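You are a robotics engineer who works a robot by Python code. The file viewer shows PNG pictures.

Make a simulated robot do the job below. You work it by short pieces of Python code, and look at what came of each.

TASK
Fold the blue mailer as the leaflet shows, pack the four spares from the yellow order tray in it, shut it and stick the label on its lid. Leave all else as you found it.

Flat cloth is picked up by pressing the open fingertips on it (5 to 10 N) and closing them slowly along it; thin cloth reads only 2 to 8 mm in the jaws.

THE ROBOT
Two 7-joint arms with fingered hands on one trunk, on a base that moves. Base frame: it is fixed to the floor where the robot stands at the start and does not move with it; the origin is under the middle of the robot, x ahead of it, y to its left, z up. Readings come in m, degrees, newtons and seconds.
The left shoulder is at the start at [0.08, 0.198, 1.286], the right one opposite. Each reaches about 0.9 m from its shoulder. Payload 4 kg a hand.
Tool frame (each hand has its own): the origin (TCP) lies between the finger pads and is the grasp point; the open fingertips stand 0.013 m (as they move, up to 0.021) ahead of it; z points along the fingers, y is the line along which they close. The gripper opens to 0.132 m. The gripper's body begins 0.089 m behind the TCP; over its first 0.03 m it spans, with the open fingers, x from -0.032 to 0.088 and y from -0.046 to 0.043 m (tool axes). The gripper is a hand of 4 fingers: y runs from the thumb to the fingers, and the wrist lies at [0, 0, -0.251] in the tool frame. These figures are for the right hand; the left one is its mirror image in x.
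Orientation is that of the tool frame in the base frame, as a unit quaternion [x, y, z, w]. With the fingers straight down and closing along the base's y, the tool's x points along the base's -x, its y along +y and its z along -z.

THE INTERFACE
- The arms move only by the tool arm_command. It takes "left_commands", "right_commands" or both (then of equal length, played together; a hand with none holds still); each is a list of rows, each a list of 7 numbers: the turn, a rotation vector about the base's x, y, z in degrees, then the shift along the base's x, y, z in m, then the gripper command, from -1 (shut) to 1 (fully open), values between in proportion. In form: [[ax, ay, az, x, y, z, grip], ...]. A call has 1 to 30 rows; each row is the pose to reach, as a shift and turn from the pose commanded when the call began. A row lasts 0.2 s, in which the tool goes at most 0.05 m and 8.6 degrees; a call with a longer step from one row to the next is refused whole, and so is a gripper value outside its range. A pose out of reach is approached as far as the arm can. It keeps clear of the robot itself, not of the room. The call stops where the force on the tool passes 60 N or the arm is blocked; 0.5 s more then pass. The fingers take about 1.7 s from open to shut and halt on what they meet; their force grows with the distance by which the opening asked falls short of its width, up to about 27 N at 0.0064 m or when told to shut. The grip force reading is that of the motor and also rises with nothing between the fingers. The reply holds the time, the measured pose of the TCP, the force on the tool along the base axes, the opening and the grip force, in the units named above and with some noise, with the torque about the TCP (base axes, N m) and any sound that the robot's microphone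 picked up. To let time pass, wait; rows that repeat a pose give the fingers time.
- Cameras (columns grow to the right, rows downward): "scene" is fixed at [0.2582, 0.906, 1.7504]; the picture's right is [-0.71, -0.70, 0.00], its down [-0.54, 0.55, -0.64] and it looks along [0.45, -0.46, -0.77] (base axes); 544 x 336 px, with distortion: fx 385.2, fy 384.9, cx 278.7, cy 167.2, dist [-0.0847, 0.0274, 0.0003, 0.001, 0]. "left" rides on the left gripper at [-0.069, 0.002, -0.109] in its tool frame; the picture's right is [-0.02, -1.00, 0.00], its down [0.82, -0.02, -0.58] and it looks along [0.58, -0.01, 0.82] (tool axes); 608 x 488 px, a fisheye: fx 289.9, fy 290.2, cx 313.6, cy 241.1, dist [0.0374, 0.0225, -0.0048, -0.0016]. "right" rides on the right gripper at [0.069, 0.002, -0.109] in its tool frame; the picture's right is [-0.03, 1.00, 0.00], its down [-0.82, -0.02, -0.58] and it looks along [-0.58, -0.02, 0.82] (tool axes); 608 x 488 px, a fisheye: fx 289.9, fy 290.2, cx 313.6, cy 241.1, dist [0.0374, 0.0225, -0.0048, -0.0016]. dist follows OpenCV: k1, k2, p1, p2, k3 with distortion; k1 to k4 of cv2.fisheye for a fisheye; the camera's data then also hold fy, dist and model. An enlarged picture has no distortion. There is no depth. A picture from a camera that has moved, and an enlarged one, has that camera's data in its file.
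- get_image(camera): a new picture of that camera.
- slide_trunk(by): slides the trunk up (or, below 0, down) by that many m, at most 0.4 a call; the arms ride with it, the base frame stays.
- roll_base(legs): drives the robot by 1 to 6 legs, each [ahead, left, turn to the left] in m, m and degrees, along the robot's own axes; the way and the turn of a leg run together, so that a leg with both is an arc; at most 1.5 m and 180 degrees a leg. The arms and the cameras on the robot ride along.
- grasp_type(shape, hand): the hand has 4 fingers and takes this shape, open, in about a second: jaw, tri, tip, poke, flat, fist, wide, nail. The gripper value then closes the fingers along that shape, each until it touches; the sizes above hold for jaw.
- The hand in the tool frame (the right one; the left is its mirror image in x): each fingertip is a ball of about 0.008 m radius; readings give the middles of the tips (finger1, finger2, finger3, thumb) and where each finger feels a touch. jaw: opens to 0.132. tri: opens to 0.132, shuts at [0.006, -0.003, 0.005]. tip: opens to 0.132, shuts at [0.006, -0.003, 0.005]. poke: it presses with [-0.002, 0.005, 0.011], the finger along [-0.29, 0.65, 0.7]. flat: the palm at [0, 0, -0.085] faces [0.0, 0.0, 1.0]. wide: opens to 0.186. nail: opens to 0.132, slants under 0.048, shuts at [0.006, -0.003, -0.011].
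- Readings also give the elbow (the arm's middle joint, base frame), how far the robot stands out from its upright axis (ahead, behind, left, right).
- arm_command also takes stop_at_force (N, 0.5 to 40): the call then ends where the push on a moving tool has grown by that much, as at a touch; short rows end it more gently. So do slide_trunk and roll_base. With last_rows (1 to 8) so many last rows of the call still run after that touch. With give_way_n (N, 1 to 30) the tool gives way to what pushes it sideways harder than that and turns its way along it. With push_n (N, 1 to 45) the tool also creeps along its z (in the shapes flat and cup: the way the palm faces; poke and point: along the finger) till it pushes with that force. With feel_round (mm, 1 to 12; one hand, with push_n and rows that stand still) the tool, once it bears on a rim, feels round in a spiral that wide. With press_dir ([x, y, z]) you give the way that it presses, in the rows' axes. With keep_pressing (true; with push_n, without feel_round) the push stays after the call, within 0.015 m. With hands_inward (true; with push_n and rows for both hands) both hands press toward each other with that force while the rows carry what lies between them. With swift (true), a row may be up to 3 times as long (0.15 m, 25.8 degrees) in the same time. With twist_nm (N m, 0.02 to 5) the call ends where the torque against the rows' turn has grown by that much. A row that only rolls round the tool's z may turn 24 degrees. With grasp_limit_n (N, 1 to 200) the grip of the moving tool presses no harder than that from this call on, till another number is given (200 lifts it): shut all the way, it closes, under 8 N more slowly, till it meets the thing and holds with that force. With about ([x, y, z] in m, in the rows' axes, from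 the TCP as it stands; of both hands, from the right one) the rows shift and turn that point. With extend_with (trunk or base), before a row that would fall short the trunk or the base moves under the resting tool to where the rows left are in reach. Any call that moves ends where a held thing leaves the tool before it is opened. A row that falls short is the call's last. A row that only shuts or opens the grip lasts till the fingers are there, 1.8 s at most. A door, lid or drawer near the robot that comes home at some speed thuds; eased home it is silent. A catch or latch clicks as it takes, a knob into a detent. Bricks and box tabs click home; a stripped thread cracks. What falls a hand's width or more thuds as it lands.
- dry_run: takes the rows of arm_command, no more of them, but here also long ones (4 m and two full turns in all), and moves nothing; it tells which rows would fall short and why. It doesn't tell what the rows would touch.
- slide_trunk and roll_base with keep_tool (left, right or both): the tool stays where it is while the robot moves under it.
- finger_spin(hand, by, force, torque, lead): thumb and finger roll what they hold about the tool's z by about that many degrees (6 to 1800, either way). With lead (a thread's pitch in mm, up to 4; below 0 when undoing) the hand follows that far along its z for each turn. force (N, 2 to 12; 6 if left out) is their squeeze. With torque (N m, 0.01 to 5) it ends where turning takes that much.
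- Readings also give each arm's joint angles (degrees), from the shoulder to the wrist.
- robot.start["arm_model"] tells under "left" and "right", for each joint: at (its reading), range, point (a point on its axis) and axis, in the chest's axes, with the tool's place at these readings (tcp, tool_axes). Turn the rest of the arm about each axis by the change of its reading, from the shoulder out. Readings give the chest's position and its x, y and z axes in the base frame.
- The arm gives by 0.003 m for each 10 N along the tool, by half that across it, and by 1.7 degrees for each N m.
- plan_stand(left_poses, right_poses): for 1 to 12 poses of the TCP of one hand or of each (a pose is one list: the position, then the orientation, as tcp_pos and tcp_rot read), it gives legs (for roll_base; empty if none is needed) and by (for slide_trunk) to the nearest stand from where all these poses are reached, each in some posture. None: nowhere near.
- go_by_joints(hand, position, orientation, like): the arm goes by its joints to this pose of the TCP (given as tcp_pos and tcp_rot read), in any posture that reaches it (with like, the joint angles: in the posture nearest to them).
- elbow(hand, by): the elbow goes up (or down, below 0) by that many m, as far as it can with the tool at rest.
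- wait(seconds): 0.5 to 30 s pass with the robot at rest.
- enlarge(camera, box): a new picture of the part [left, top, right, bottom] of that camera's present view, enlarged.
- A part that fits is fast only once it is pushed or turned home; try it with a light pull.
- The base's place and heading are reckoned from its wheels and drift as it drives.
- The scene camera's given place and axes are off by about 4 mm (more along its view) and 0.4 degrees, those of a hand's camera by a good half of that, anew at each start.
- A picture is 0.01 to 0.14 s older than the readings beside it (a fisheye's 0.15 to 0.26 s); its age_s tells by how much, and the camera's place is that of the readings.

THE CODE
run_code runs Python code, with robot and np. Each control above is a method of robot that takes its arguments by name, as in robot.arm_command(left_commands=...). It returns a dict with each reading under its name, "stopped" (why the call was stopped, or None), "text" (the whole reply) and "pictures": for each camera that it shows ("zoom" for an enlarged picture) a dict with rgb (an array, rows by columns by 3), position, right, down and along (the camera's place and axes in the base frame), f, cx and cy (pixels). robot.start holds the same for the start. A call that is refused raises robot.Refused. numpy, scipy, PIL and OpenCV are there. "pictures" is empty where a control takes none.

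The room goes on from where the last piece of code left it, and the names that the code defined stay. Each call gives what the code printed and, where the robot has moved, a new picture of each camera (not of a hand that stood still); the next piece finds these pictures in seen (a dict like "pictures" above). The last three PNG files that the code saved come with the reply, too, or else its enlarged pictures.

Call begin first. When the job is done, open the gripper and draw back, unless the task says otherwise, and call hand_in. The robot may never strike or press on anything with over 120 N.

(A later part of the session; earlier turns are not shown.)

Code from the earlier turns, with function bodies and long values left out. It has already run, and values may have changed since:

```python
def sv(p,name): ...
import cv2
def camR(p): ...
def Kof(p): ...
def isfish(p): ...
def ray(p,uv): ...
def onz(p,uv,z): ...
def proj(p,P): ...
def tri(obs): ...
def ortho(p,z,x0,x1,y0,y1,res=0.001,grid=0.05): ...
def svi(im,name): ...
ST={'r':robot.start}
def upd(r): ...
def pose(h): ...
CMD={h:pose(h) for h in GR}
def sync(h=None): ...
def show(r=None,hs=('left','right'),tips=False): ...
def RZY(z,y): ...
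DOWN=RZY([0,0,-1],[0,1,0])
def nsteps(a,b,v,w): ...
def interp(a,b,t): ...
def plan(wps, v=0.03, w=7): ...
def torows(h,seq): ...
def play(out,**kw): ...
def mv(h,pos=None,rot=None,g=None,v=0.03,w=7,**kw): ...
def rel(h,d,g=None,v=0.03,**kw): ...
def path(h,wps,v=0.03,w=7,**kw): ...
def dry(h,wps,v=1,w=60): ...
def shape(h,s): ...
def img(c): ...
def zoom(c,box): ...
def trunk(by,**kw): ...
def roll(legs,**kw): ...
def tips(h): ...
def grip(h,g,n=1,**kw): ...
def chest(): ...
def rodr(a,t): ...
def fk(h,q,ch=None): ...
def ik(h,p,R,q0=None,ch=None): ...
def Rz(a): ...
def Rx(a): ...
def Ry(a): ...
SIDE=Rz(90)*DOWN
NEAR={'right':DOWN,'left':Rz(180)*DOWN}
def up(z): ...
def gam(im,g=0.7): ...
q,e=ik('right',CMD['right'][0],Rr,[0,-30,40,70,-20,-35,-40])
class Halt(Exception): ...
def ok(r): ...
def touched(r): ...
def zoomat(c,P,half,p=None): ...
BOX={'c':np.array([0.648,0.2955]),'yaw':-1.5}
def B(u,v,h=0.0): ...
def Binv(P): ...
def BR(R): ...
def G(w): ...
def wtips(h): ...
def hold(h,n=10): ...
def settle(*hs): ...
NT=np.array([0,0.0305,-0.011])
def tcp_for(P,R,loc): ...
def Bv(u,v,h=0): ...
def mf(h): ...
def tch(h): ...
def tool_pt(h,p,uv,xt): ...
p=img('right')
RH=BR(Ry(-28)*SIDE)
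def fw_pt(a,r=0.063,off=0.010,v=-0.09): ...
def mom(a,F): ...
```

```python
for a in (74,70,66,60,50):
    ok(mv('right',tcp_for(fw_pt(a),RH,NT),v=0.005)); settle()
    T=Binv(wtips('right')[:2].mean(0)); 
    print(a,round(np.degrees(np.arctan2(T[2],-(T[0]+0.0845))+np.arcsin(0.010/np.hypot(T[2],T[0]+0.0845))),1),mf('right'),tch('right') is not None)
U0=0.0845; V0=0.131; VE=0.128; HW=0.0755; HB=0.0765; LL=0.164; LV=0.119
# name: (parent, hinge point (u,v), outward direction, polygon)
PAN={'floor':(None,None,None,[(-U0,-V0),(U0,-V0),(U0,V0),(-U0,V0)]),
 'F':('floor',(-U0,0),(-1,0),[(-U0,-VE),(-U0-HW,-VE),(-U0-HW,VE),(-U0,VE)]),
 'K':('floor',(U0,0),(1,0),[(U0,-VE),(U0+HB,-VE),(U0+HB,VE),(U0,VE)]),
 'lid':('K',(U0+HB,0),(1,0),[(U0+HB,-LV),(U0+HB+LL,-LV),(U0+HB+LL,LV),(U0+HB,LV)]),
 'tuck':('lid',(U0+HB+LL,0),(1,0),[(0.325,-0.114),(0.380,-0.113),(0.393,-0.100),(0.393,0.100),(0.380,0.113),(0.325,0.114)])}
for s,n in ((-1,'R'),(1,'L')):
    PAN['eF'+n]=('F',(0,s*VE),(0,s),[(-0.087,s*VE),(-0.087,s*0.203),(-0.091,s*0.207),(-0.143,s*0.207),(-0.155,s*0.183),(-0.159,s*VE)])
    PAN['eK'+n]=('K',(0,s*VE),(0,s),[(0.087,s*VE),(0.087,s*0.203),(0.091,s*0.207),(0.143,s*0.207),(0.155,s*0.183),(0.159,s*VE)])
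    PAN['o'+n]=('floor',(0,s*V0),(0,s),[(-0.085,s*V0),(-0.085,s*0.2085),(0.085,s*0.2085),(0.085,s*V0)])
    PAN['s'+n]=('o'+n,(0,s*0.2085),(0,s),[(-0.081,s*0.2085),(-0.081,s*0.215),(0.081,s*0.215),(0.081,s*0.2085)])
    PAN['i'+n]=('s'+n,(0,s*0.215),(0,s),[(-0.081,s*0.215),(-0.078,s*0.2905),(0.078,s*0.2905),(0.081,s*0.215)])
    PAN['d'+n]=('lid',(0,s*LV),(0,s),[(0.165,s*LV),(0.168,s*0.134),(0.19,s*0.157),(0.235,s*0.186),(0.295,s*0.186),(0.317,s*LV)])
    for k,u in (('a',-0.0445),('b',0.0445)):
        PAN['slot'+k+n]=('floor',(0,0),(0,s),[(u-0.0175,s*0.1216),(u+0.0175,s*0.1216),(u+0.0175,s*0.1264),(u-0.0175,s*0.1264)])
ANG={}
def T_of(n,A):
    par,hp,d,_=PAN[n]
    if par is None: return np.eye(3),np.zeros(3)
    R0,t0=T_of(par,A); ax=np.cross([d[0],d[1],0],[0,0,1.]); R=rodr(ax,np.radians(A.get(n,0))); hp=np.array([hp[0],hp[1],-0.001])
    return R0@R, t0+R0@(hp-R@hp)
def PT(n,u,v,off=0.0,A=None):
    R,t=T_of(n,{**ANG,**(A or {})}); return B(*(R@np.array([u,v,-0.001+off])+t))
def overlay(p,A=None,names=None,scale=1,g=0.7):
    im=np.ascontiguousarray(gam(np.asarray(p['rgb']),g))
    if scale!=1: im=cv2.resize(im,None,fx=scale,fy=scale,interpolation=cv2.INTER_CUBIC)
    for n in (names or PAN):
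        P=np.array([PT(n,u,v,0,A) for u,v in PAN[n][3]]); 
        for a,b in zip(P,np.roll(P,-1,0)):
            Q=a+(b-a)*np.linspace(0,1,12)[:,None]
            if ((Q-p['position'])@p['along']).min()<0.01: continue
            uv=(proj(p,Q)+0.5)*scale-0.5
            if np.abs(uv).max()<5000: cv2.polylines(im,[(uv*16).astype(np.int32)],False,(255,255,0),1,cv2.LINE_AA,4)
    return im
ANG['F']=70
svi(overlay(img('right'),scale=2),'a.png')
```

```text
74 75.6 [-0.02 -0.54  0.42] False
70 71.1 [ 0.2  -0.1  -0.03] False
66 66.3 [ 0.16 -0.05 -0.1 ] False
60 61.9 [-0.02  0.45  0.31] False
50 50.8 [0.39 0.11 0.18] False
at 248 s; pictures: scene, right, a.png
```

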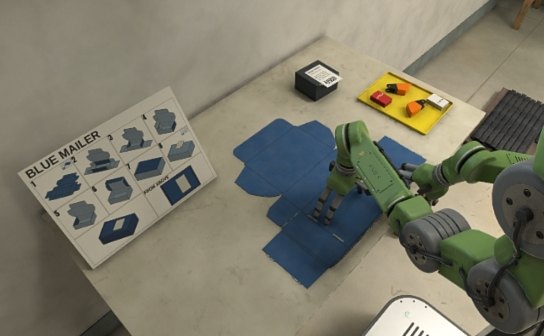

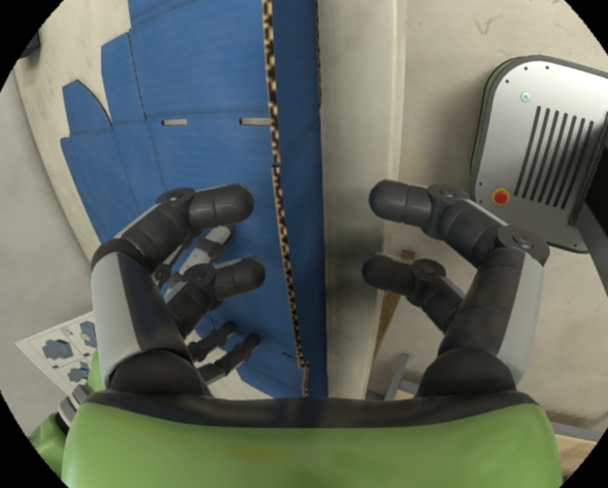

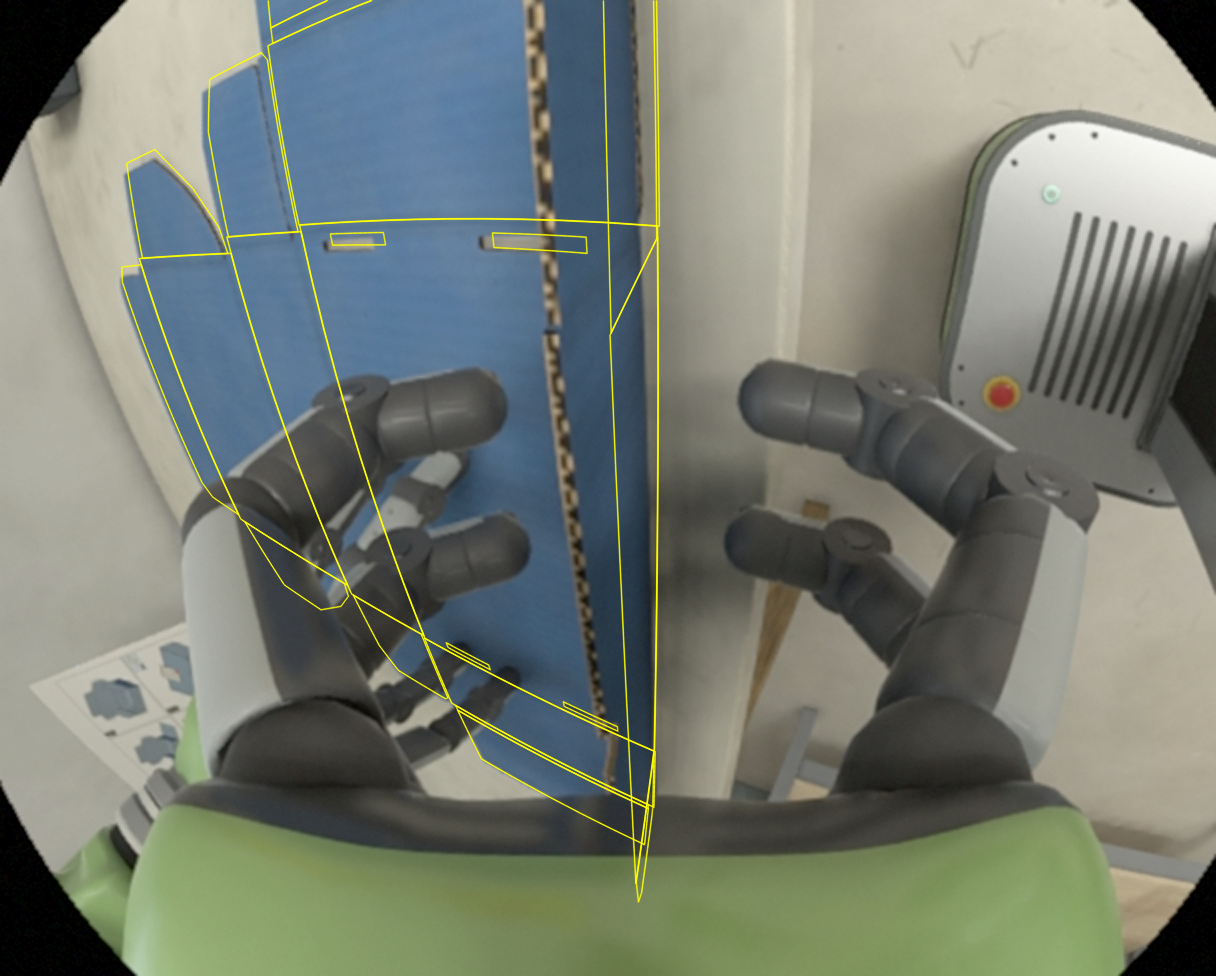

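```python
BOX['c']=np.array([0.559,0.294])
path('right',[(tcp_for(fw_pt(a),RH,NT),RH) for a in (60,70,80,90,100,110,117,122)],v=0.006); settle()
T=Binv(wtips('right')[:2].mean(0)); print(T,mf('right'),mf('left'),tch('right'))
ANG['F']=122
svi(overlay(img('right'),scale=1.5),'a.png')
upd(robot.wait(seconds=2)); print(mf('right'))
ok(path('right',[(tcp_for(fw_pt(a),RH,NT),RH) for a in (110,100,90,80,70)],v=0.006)); upd(robot.wait(seconds=2))
ANG['F']=90
svi(overlay(img('right'),scale=1.5),'b.png')
```

```text
[-0.0591 -0.0902  0.06  ] [-4.4   0.24  0.73] [ 1.45 -0.99 13.62] [[0.0154, 0.0263, -0.0018], [-0.0219, 0.0265, -0.0038], None, None]
[-3.74 -0.24  0.91]
at 258 s; pictures: scene, right, a.png, b.png
```

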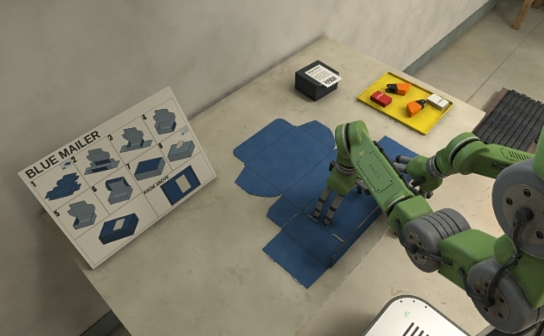

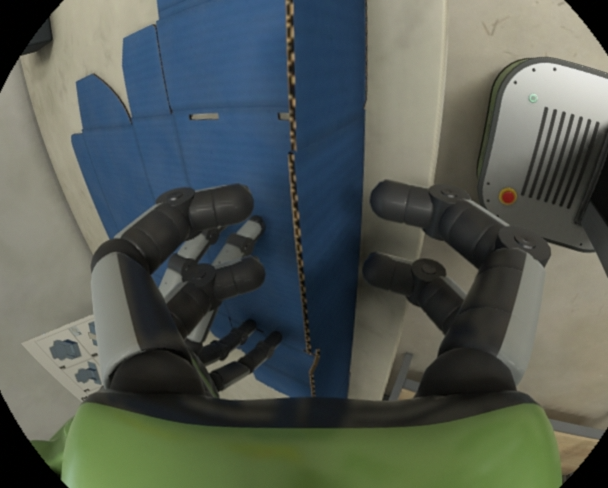

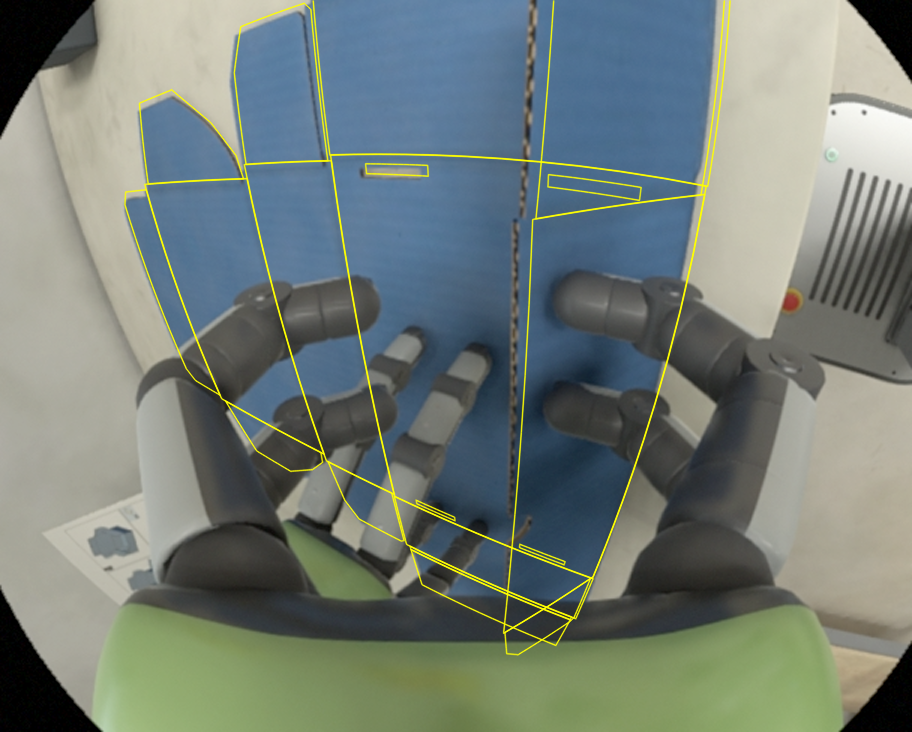

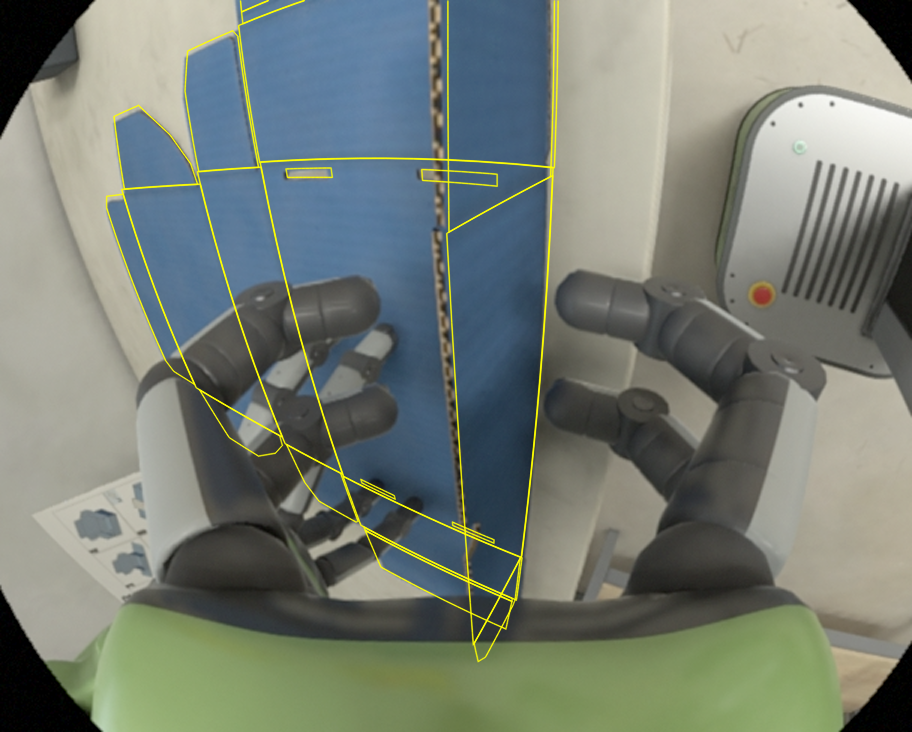

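```python
ANG['F']=92; BOX['c']=np.array([0.559,0.294])
ok(path('right',[(tcp_for(B(-0.115,-0.09,0.11),RH,NT),RH),([0.55,0.08,1.0],Rx(28)*Ry(-15)*Rz(45)*DOWN),([0.62,0.06,0.98],Ry(-15)*Rx(28)*DOWN)]))
NTm=np.array([0,-0.0305,-0.011])
def hookK(th,ins=None,tilt=0):
    # pose of the right hand with its outer nail tips behind the right dust flap, back wall at th
    k=min(1,th/20.); phi=11*k; psi=8*k
    al=np.interp(th,[0,20,60,90],[28,35,70,85]); be=np.interp(th,[0,50,120],[0,0,22])
    ins=ins if ins is not None else np.interp(th,[0,20,60],[0.013,0.015,0.028])
    P=PT('dR',0.257,-0.186+ins,-0.0098,{'K':th,'lid':phi,'dR':psi})
    R=BR(Ry(-max(15,th+phi))*Rz(be)*Rx(al)*DOWN)
    return tcp_for(P,R,NTm),R
BOX['c']=np.array([0.533,0.294]); q=None
for th in (0,10,20,40,60,75,90,105,122):
    p,R=hookK(th); q,e=ik('right',p,R,q); print(th,p,R.as_matrix()[:,2].round(2),q.round(),round(e,1),'wrist',p-0.251*R.as_matrix()[:,2],'cam',p+R.apply([0.088,0,-0.109]))
print(dry('right',[hookK(th) for th in (0,10,20,40,60,75,90,105,122)]))
BOX['c']=np.array([0.559,0.294])
print(ik('left',np.array([0.418,0.334,0.865]),NEAR['left']))
```

```text
t 260.5 stopped: stopped in row 8 (right hand): the arm was blocked (arm near the robot's body); the commanded pose is now the measured one
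  left [0.5767 0.3314 0.8654] z [ 0.01  0.   -1.  ] y [ 0. -1. -0.] F [0.7, -0.5, 14.2] w 0.1309 gf 0.1
  right [0.5123 0.1419 0.9816] z [ 0.32  0.21 -0.92] y [-0.88  0.43 -0.21] F [0.6, -0.2, 0.7] w 0.0438 gf 0.0
  > left_still pressing with: 14
  > left_touch: [[-0.0193, 0.0748, 0.0105], [0.0184, 0.0738, 0.0111], [0.0185, -0.0742, 0.0114], [-0.0194, -0.0761, 0.0111]]
  > right joints allow a turn about the tool's z of: [300.0, -60.0]
  > stops so far: 1
  > stopped in row 8 (right hand): the arm was blocked (arm near the robot's body); the commanded pose is now the measured one
Traceback (most recent call last):
  File "code34", line 2, in <module>
    ok(path('right',[(tcp_for(B(-0.115,-0.09,0.11),RH,NT),RH),([0.55,0.08,1.0],Rx(28)*Ry(-15)*Rz(45)*DOWN),([0.62,0.06,0.98],Ry(-15)*Rx(28)*DOWN)]))
    ~~^^^^^^^^^^^^^^^^^^^^^^^^^^^^^^^^^^^^^^^^^^^^^^^^^^^^^^^^^^^^^^^^^^^^^^^^^^^^^^^^^^^^^^^^^^^^^^^^^^^^^^^^^^^^^^^^^^^^^^^^^^^^^^^^^^^^^^^^^^^^^^
  File "code17", line 4, in ok
    show(r); raise Halt()
             ^^^^^^^^^^^^
Halt
at 260 s; pictures: scene, right
```

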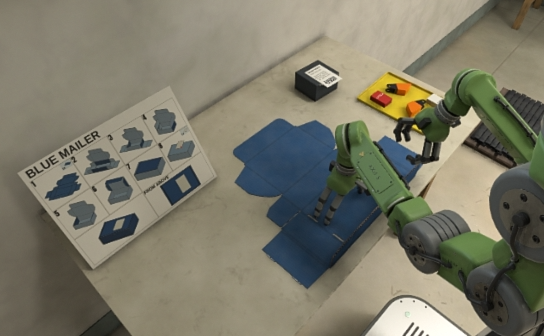

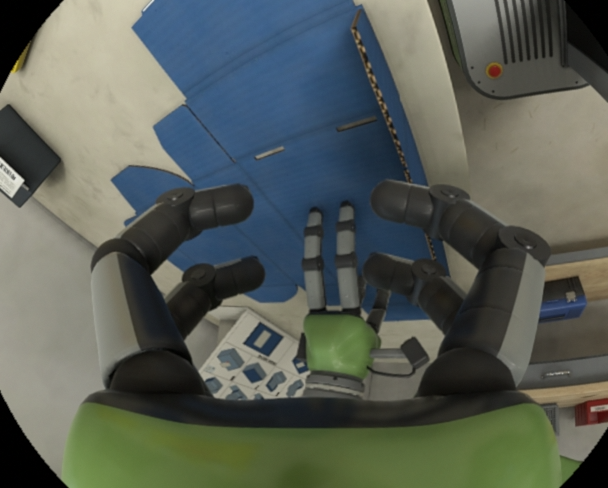

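```python
print(ST['r']['right_joint angles'],ST['r']['right_elbow'],ST['r']['left_joint angles'],ST['r']['left_elbow'],ST['r']['chest position'])
w=[([0.62,0.13,1.0],None),([0.68,0.06,0.98],Ry(-15)*Rx(28)*DOWN)]
print(dry('right',w,v=0.05,w=15))
ok(path('right',w)); print(ST['r']['right_joint angles'])
NTm=np.array([0,-0.0305,-0.011])
def hookK(th,ins=None):
    k=min(1,th/20.); phi=11*k; psi=8*k
    al=np.interp(th,[0,20,60,90],[28,35,70,85]); be=np.interp(th,[0,50,120],[0,0,22])
    ins=ins if ins is not None else np.interp(th,[0,20,60],[0.013,0.015,0.028])
    P=PT('dR',0.257,-0.186+ins,-0.0098,{'K':th,'lid':phi,'dR':psi})
    R=BR(Ry(-max(15,th+phi))*Rz(be)*Rx(al)*DOWN)
    return tcp_for(P,R,NTm),R
BOX['c']=np.array([0.533,0.294]); q=None
for th in (0,10,20,40,60,75,90,105,122):
    p,R=hookK(th); q,e=ik('right',p,R,q); print(th,p,R.as_matrix()[:,2].round(2),q.round(),round(e,1),'wrist',p-0.251*R.as_matrix()[:,2],'cam',p+R.apply([0.088,0,-0.109]))
print(dry('right',[hookK(th) for th in (0,10,20,40,60,75,90,105,122)]))
BOX['c']=np.array([0.559,0.294])
print(dry('left',[([0.418,0.334,0.865],NEAR['left']),([0.42,0.334,0.86],Ry(-12)*NEAR['left'])],v=0.04))
```

```text
[3.5, -46.0, 54.1, 106.1, 53.3, -117.8, -116.4] [0.1377, 0.1044, 1.1242] [-23.8, -13.7, 58.5, 46.9, 36.2, -111.5, -30.1] [0.2958, 0.4565, 1.1428] [0.1201, 0.3, 1.3991]
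every row is in reach
right fingertips at the last pose, as now bent (base frame): [[0.657, 0.083, 0.999], [0.692, 0.083, 1.007], [0.699, 0.03, 0.981], [0.665, 0.029, 0.971]]
[20.8, -4.7, 59.8, 47.1, 73.3, -121.2, -67.2]
0 [0.7888 0.1531 0.8456] [ 0.23  0.47 -0.85] [  7.  38.  11.  24.  55. -78. -91.] 0.0 wrist [0.7314 0.0353 1.0597] cam [0.6789 0.1019 0.9158]
10 [0.7852 0.1532 0.8904] [ 0.23  0.52 -0.82] [  9.  29.  23.  30.  61. -89. -84.] 0.0 wrist [0.728  0.0221 1.0966] cam [0.6756 0.0962 0.9564]
20 [0.7686 0.1534 0.9318] [ 0.42  0.57 -0.7 ] [ 11.   9.  33.  51.  68. -88. -91.] 0.0 wrist [0.6627 0.0095 1.108 ] cam [0.6472 0.0909 0.963 ]
40 [0.7255 0.1559 0.9837] [ 0.47  0.79 -0.38] [  20.    1.   32.   58.   96.  -96. -113.] 0.0 wrist [ 0.6068 -0.0433  1.0798] cam [0.6186 0.0694 0.957 ]
60 [0.6671 0.1558 1.0137] [ 0.31  0.94 -0.16] [  25.    3.   29.   55.  120. -119. -127.] 0.0 wrist [ 0.5902 -0.0798  1.0538] cam [0.6051 0.0487 0.948 ]
75 [0.6208 0.1522 1.0199] [ 0.21  0.97 -0.15] [  28.   -1.   31.   59.  129. -133. -133.] 0.0 wrist [ 0.5689 -0.0906  1.0571] cam [0.5922 0.0347 0.9491]
90 [0.5751 0.1483 1.014 ] [ 0.13  0.97 -0.2 ] [  30.   -6.   33.   63.  137. -147. -138.] 0.0 wrist [ 0.5432 -0.0957  1.0633] cam [0.5776 0.0232 0.9511]
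105 [0.5348 0.148  0.9965] [ 0.21  0.95 -0.23] [  34.  -16.   32.   75.  134. -146. -154.] 0.0 wrist [ 0.4826 -0.0907  1.0537] cam [0.5489 0.0182 0.9458]
122 [0.4966 0.1476 0.9652] [ 0.32  0.92 -0.21] [  41.   -3.  -12.  105.  136. -147. -171.] 5.4 wrist [ 0.4167 -0.0842  1.0188] cam [0.5175 0.014  0.9288]
right hand would fall short: row 9 (row 9: joint 7 at its end (1 is at the shoulder); short by 0.005 m and 2.0 degrees; another posture of the arm reaches the last pose; with extend_with the robot looks for a place from which the rows are in reach)
right fingertips at the last pose, as now bent (base frame): [[0.483, 0.134, 0.934], [0.461, 0.149, 0.959], [0.504, 0.143, 1.001], [0.527, 0.13, 0.977]]
every row is in reach
left fingertips at the last pose, as now bent (base frame): [[0.399, 0.261, 0.845], [0.435, 0.261, 0.852], [0.434, 0.409, 0.852], [0.399, 0.409, 0.845]]
at 264 s; pictures: scene, right
```

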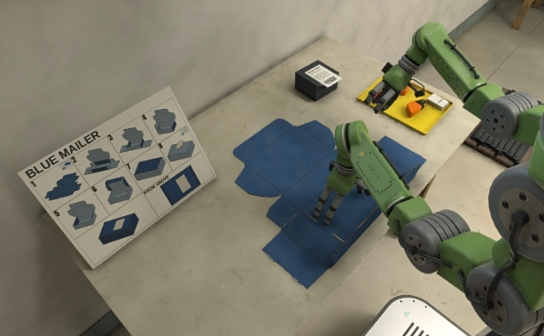

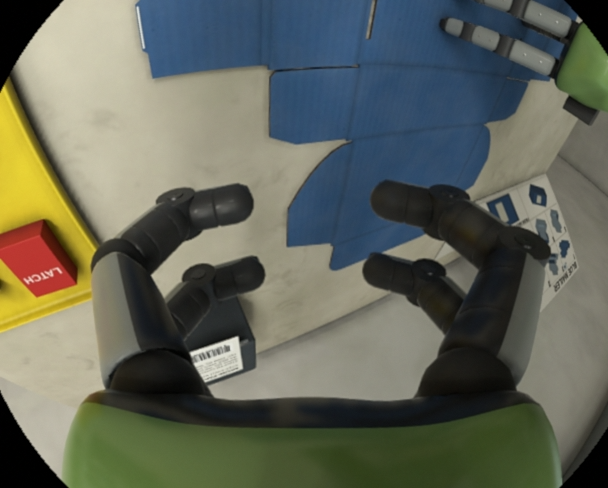

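```python
def hookK(th,ins=None,extra=None):
    k=min(1,th/20.); phi=11*k; psi=8*k
    al=np.interp(th,[0,20,60,90],[28,35,65,80]); be=np.interp(th,[0,50,120],[0,0,22])
    ins=ins if ins is not None else np.interp(th,[0,20,60],[0.013,0.015,0.028])
    P=PT('dR',0.257,-0.186+ins,-0.0098,{'K':th,'lid':phi,'dR':psi})
    R=BR(Ry(-max(13,th+phi))*Rz(be)*Rx(al)*Rz(180)*DOWN)
    return tcp_for(P,R,NT),R
Rb=Ry(-15)*Rx(28)
ok(path('right',[([0.68,0.06,0.98],Rb*Rz(-90)*DOWN),([0.68,0.06,0.98],Rb*Rz(-179.9)*DOWN)],w=8)); print(ST['r']['right_joint angles'])
sync('left'); ok(rel('left',[0,0,0.015])); settle('left','right')
ok(mv('left',B(-0.043,0.035,0.026),BR(NEAR['left']),v=0.01))
touched(rel('left',[0,0,-0.025],v=0.002,stop_at_force=3)); hold('left',7); show(hs=['left'])
ok(rel('left',[-0.092,0,0],v=0.006,push_n=7,press_dir=[0,0,-1])); settle(); show(hs=['left'],tips=True)
BOX['c']=np.array([0.467,0.294])
svi(overlay(img('right'),scale=1.5),'a.png'); svi(overlay(img('left'),scale=1.5),'b.png')
```

```text
[20.7, -9.6, 86.0, 15.2, 65.3, -107.2, 99.9]
t 276.9 stopped: None
  left [0.5171 0.3292 0.8647] z [ 0. -0. -1.] y [-0. -1.  0.] F [-1.6, 0.1, 6.9] w 0.1314 gf 0.0
  > left_mean force: [-1.56, 0.12, 6.45]
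  > left_still pressing with: 7
  > left_touch: [[-0.0179, 0.074, 0.0118], [0.0177, 0.0741, 0.0119], [0.0188, -0.0754, 0.0127], [-0.0168, -0.0749, 0.0119]]
  > right_mean force: [0.09, -0.09, 0.23]
  > left joints allow a turn about the tool's z of: [150.0, -200.0]
  > stops so far: 1
t 281.1 stopped: None
  left [0.4265 0.3285 0.8655] z [ 0. -0. -1.] y [-0. -1.  0.] F [1.8, 1.1, 7.7] w 0.1315 gf 0.1
    tips [[0.4086, 0.2557, 0.86], [0.4447, 0.2546, 0.86], [0.445, 0.402, 0.8594], [0.408, 0.4033, 0.8608]]
  > left_mean force: [3.22, 0.36, 7.46]
  > left_touch: [[-0.0181, 0.0729, 0.0121], [0.0181, 0.0734, 0.0122], [0.0177, -0.073, 0.0119], [-0.0191, -0.0738, 0.0115]]
  > right_mean force: [-0.37, 0.31, 0.13]
  > stops so far: 1
at 281 s; pictures: scene, right, left, a.png, b.png
```

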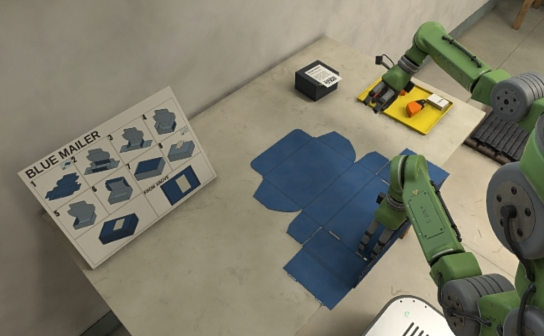

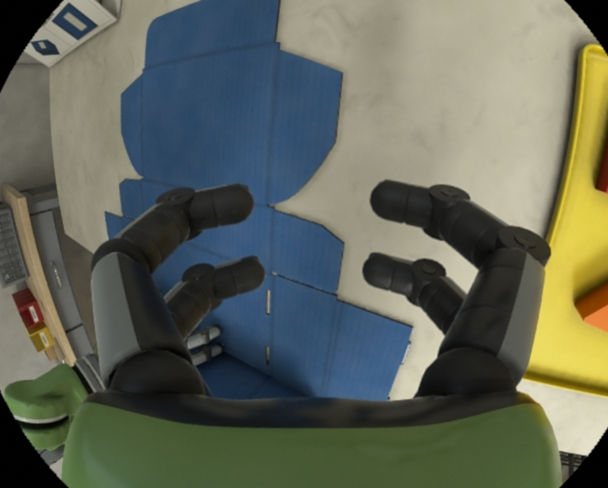

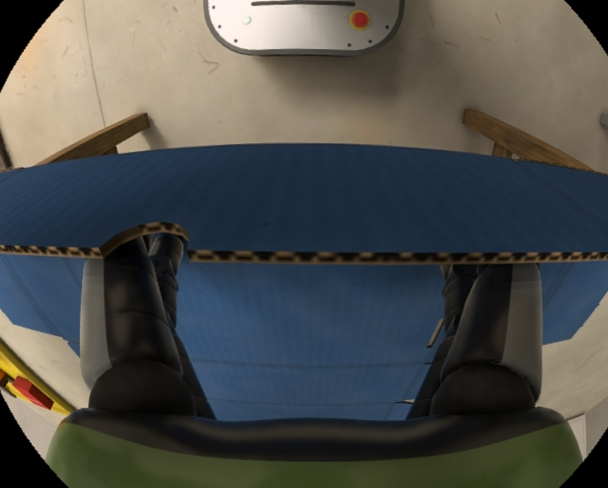

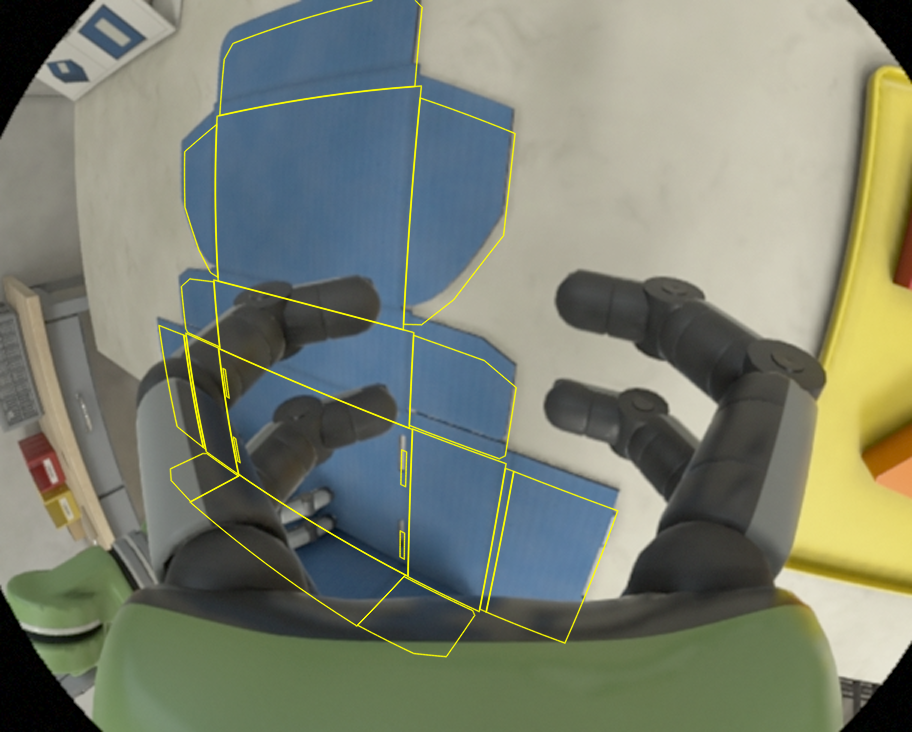

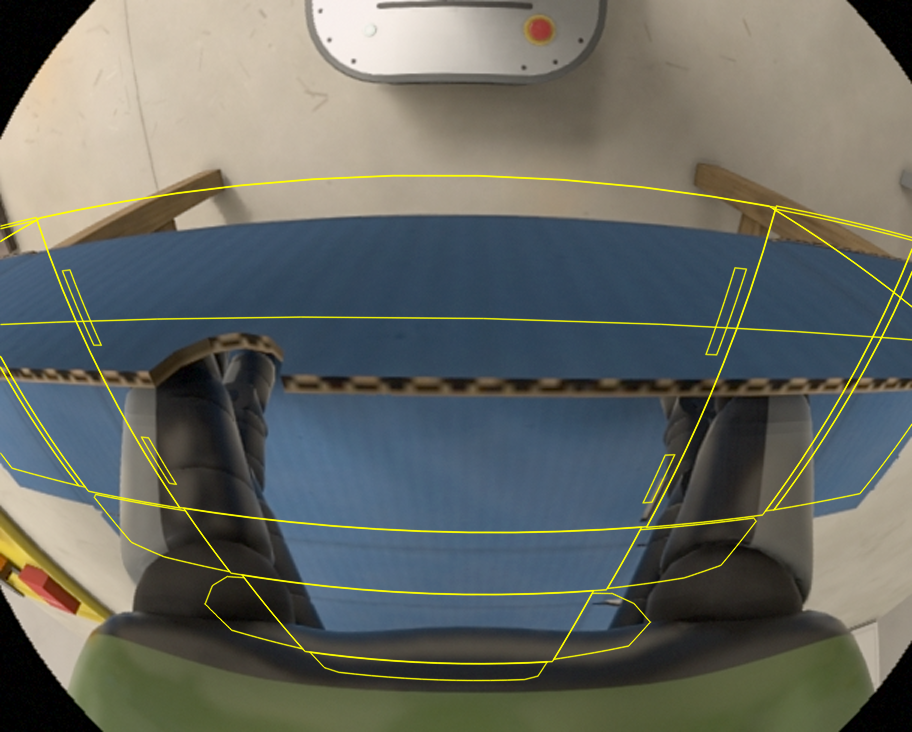

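```python
ok(rel('left',[-0.011,0,0],v=0.003)); settle(); print(mf('left'),wtips('left')[:,0])
PIV=np.array([0.431,0.33,0.850]); L0=(CMD['left'][0].copy(),CMD['left'][1])
def rock(a): return (PIV+Ry(-a).apply(L0[0]-PIV),Ry(-a)*L0[1])
for a in (3,6,9,12):
    ok(path('left',[rock(a)],w=1.5)); settle(); print(a,mf('left'),[t is not None for t in (tch('left') or [])])
BOX['c']=np.array([0.466,0.294])
```

```text
[2.49 0.44 7.87] [0.397  0.4331 0.4335 0.3971]
3 [1.37 1.11 7.2 ] [True, True, True, True]
6 [0.3  0.07 8.69] [True, True, True, True]
9 [0.22 0.94 7.44] [True, True, True, True]
12 [-0.42  0.44  7.45] [True, True, True, True]
at 289 s; pictures: scene, left
```

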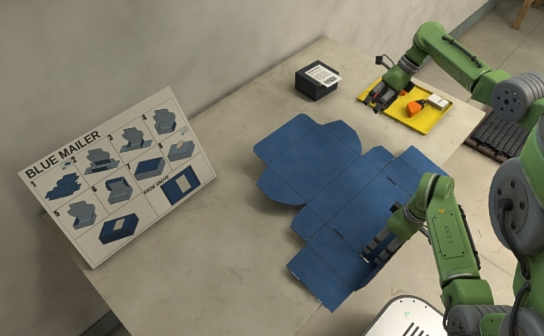

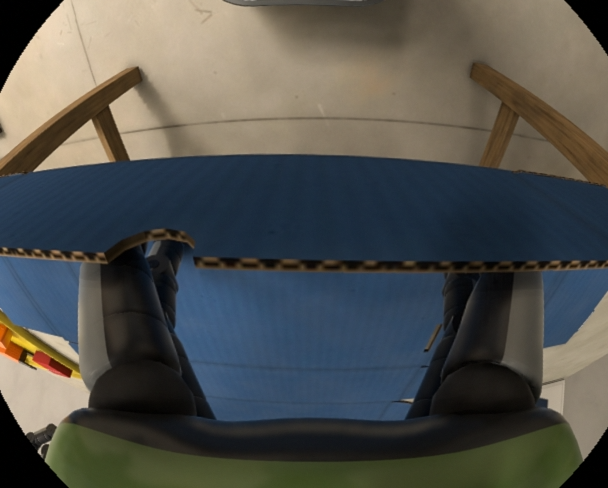

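```python
B_flat=B
def B(u,v,h=0.0):
    P=B_flat(u,v,h)
    if BOX.get('tilt',0): P=PIV+Ry(-BOX['tilt']).apply(P-PIV)
    return P
BOX['tilt']=12; ANG.update(K=-3,lid=-1.5)
p1=img('right'); svi(overlay(p1,scale=1.5),'a.png')
Pe=PT('dR',0.257,-0.186); print(Pe)
Rk=hookK(0)[1]
ok(mv('right',tcp_for(Pe+[0,-0.025,0.03],Rk,NT),Rk)); settle('right')
p2=img('right'); svi(overlay(p2,scale=1.5),'b.png')
```

```text
[0.7184 0.108  0.9003]
at 291 s; pictures: scene, right, a.png, b.png
```

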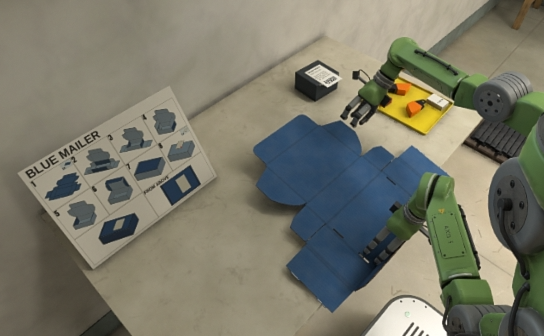

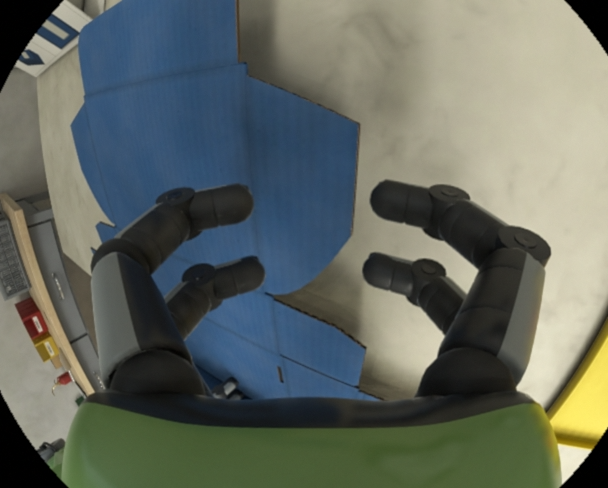

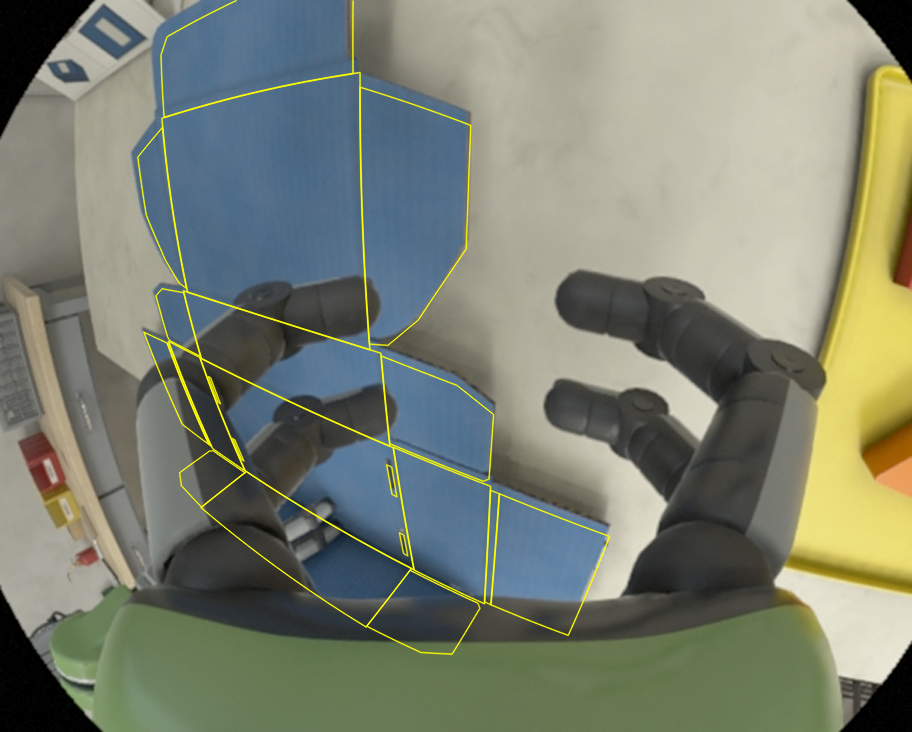

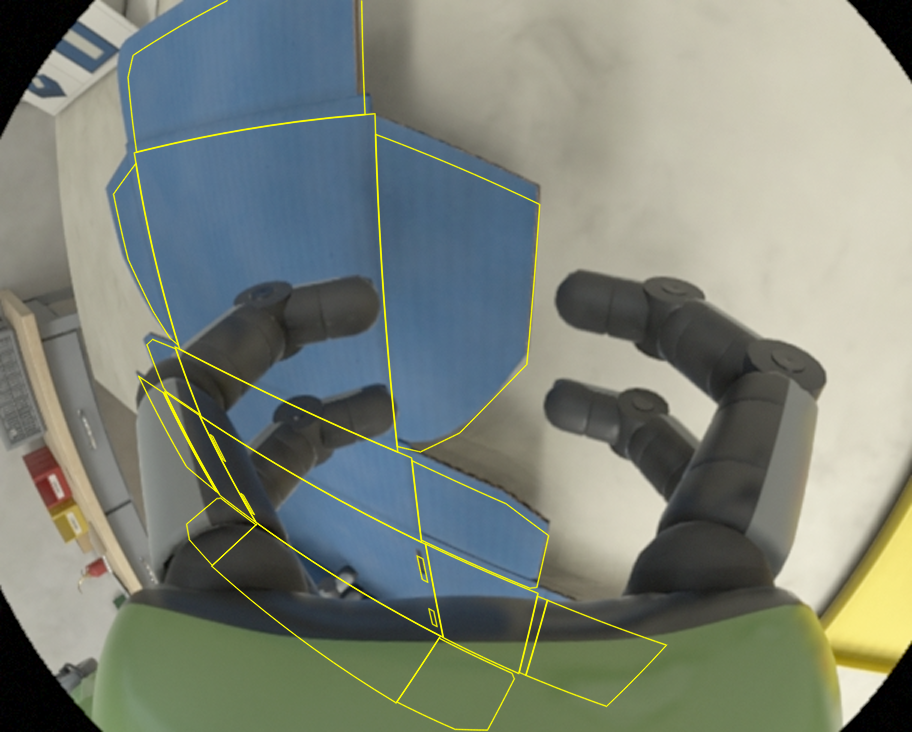

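```python
BOX['c']=np.array([0.470,0.294]); Pe=PT('dR',0.260,-0.186)
Rk=BR(Ry(-10)*Rx(35)*Rz(180)*DOWN)
ok(mv('right',tcp_for(Pe+[0,-0.018,0.0],Rk,NT),Rk,v=0.01))
ok(mv('right',tcp_for(Pe+[0,-0.018,-0.015],Rk,NT),v=0.005,stop_at_force=2.5))
ok(mv('right',tcp_for(Pe+[0,0.016,-0.015],Rk,NT),v=0.005,stop_at_force=2.5)); settle(); print(mf('right'),tch('right'),wtips('right'))
pr=CMD['right'][0].copy()
ok(play(plan({'left':[rock(8),rock(4)],'right':[(pr+[0.002,0,0],None),(pr+[0.004,0,-0.008],None)]},v=0.004,w=1.5))); settle(); print(mf('right'),tch('right'),mf('left'),tch('left'))
```

```text
[-0.08 -0.06 -0.16] None [[0.7432 0.1222 0.8892]
 [0.7078 0.1237 0.883 ]
 [0.7015 0.1721 0.918 ]
 [0.7364 0.1733 0.9242]]
[-0.02  0.11 -0.37] [[0.0191, 0.0261, -0.0162], None, None, None] [-1.01  0.13  7.29] [None, [0.0188, 0.0744, 0.012], [0.0203, -0.0753, 0.011], [-0.0185, -0.0723, 0.013]]
at 298 s; pictures: scene, right, left
```

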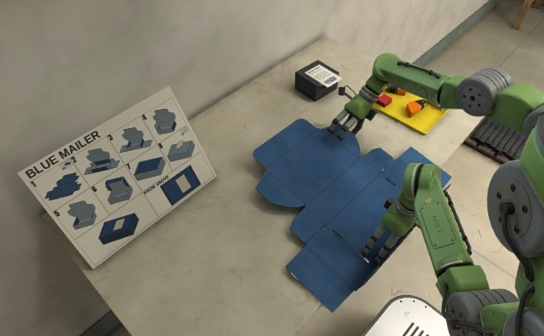

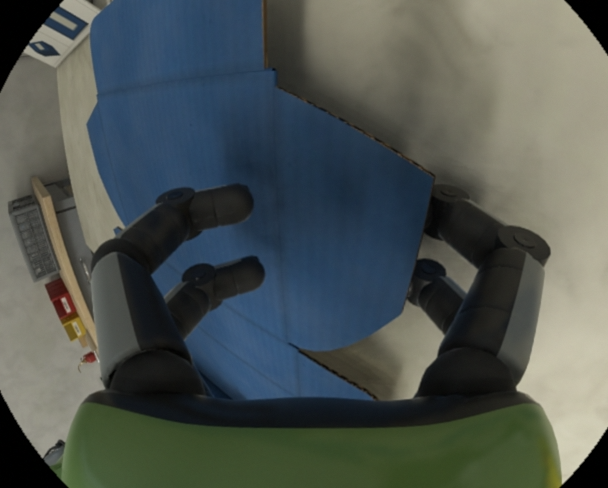

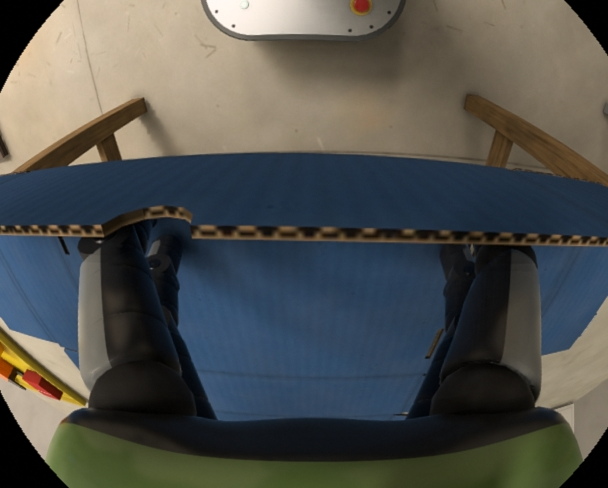

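```python
pr=CMD['right'][0].copy()
lw=[rock(2),(rock(0)[0]+[0.008,0,0],rock(0)[1]),(rock(0)[0]+[0.072,0,0],rock(0)[1])]
rw=[(pr+[0.0,0,-0.002],None),(pr+[0.008,0,-0.003],None),(pr+[0.068,0,-0.003],None)]
print(dry('right',rw))
ok(play(plan({'left':lw,'right':rw},v=0.005,w=1.5))); settle(); print(mf('right'),tch('right'),mf('left'),tch('left'))
hold('left',26); show()
BOX['tilt']=0; BOX['c']=np.array([0.537,0.294]); ANG.update(K=5,lid=3,dR=3)
svi(overlay(img('right'),scale=1.5),'a.png'); svi(overlay(img('left'),scale=1.5),'b.png')
```

```text
every row is in reach
right fingertips at the last pose, as now bent (base frame): [[0.815, 0.124, 0.88], [0.78, 0.125, 0.873], [0.774, 0.173, 0.908], [0.809, 0.174, 0.915]]
[ 0.28  0.07 -1.5 ] [[0.0177, 0.0256, -0.0157], [-0.0179, 0.0268, -0.0162], None, None] [-3.6   0.27  9.7 ] [[-0.0185, 0.0741, 0.0123], [0.0181, 0.072, 0.0114], [0.0178, -0.0745, 0.0122], [-0.0183, -0.0743, 0.0115]]
t 303.7 stopped: None
  left [0.4856 0.3287 0.8636] z [-0. -0. -1.] y [-0. -1.  0.] F [-6.6, 1.7, 27.1] w 0.1307 gf 0.0
  right [0.7951 0.155  0.8854] z [ 0.14  0.57 -0.81] y [ 0.11 -0.82 -0.56] F [0.9, 0.7, -1.0] w 0.0442 gf 0.0
  > left_mean force: [-6.65, 1.19, 23.52]
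  > left_still pressing with: 26
  > left_touch: [[-0.0196, 0.0771, 0.0104], [0.0177, 0.076, 0.0114], [0.018, -0.0766, 0.0109], [-0.0176, -0.0791, 0.0103]]
  > right_mean force: [0.75, 0.05, -1.15]
  > right_touch: [[0.018, 0.0257, -0.0163], [-0.0177, 0.0262, -0.0165], -, -]
  > left joints allow a turn about the tool's z of: [150.0, -200.0]
  > stops so far: 1
at 304 s; pictures: scene, right, left, a.png, b.png
```

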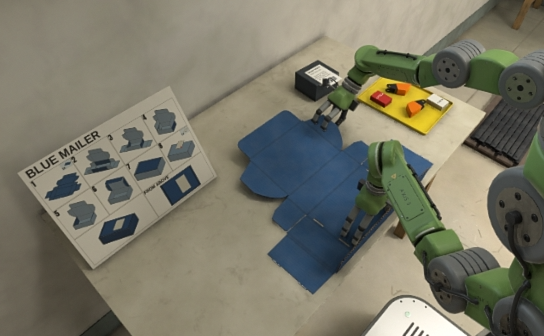

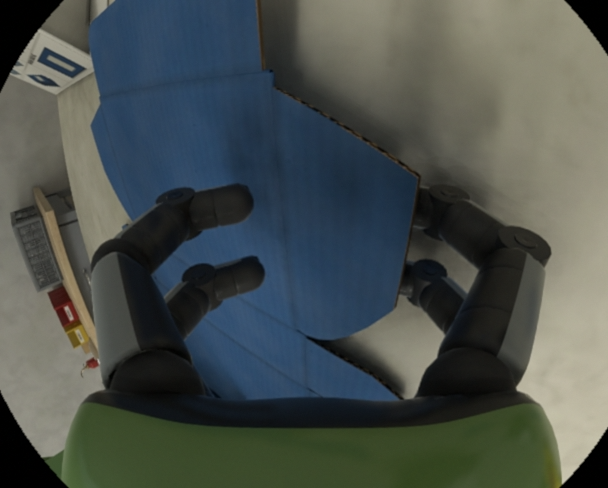

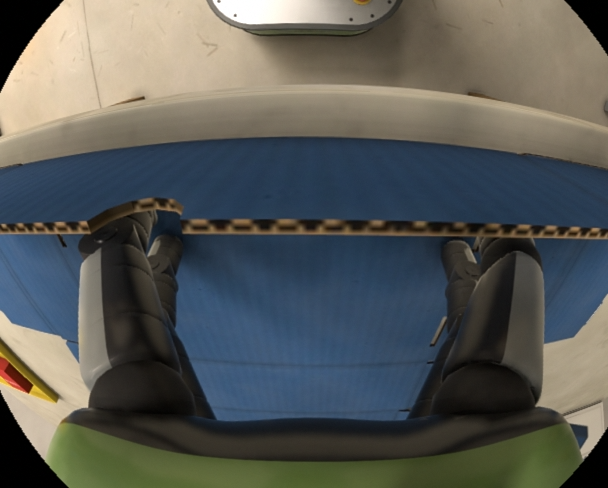

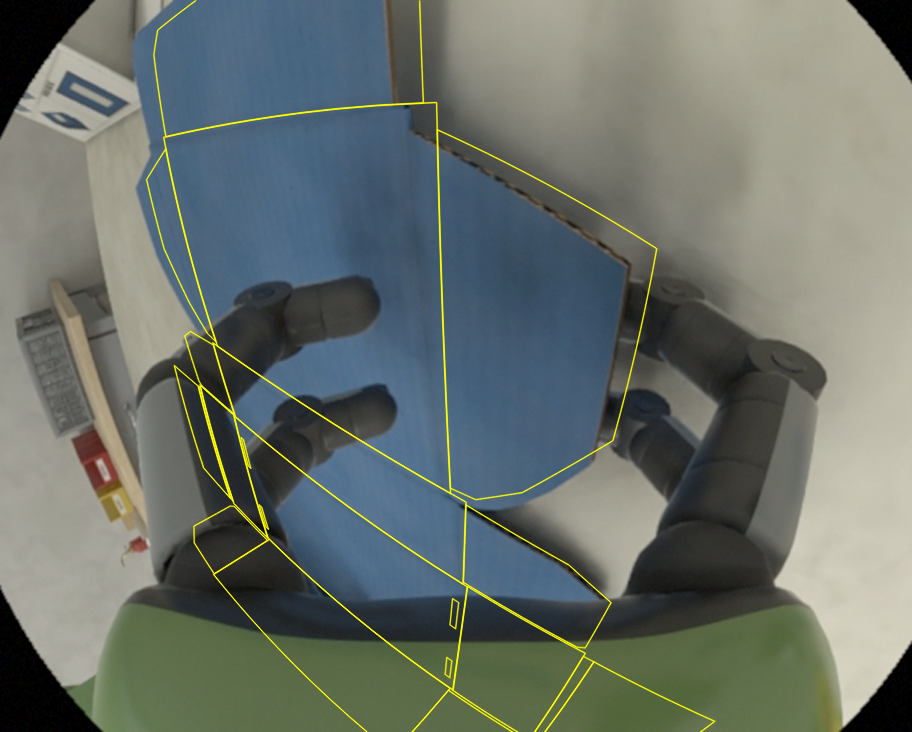

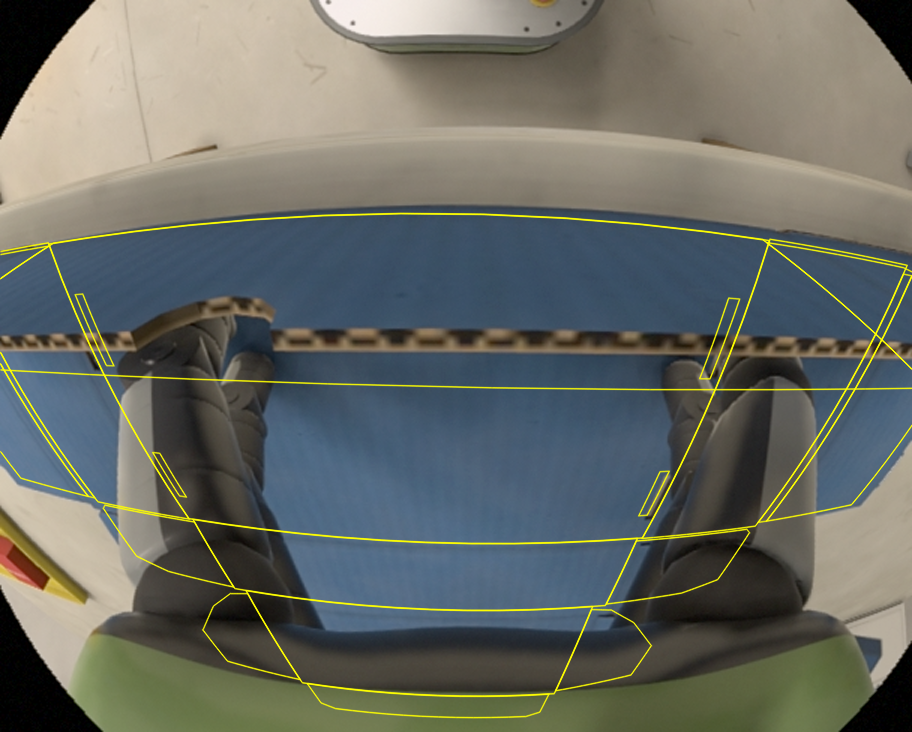

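```python
BOX['c']=np.array([0.5345,0.295]); BOX['yaw']=0.9
def hookK(th):
    k=min(1,th/20.); phi=11*k; psi=8*k
    al=np.interp(th,[0,20,60,90],[35,45,68,80]); be=np.interp(th,[0,50,120],[0,0,22])
    ins=np.interp(th,[0,20,60],[0.014,0.018,0.028])
    P=PT('dR',0.260,-0.186+ins,-0.0098,{'K':th,'lid':phi,'dR':psi})
    R=BR(Ry(-max(10,th+phi))*Rz(be)*Rx(al)*Rz(180)*DOWN)
    return tcp_for(P,R,NT),R
print(dry('right',[hookK(th) for th in (8,20,40,60,75,90,105,122)]))
for th in (8,14,20,28,36):
    ok(path('right',[hookK(th)],v=0.008,w=4)); settle(); print(th,mf('right'),tch('right'),mf('left'),pose('left')[0])
ANG.update(K=36,lid=11,dR=8)
svi(overlay(img('right'),scale=1.5),'a.png'); svi(overlay(img('left'),scale=1.5),'b.png')
```

```text
every row is in reach
right fingertips at the last pose, as now bent (base frame): [[0.506, 0.142, 1.005], [0.528, 0.129, 0.98], [0.487, 0.138, 0.937], [0.464, 0.151, 0.96]]
8 [-0.39 -0.54 -1.53] [[0.019, 0.0264, -0.0157], None, None, None] [-6.26  3.57 26.41] [0.4856 0.329  0.8637]
14 [ 0.01 -0.69 -2.  ] [[0.0193, 0.0252, -0.0139], None, None, None] [-5.1   2.08 26.5 ] [0.486  0.3287 0.8639]
20 [ 1.12 -0.86 -1.55] [[0.0197, 0.025, -0.0144], None, None, None] [-3.47  1.92 26.72] [0.4875 0.3277 0.8638]
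28 [ 0.6  -1.72 -1.95] [[0.019, 0.0247, -0.0146], None, None, None] [-3.82  1.45 26.21] [0.4875 0.3276 0.8637]
36 [ 1.36 -1.88 -1.07] [[0.0194, 0.0237, -0.0131], None, None, None] [-3.56  2.11 26.39] [0.4876 0.3276 0.8637]
at 313 s; pictures: scene, right, a.png, b.png
```

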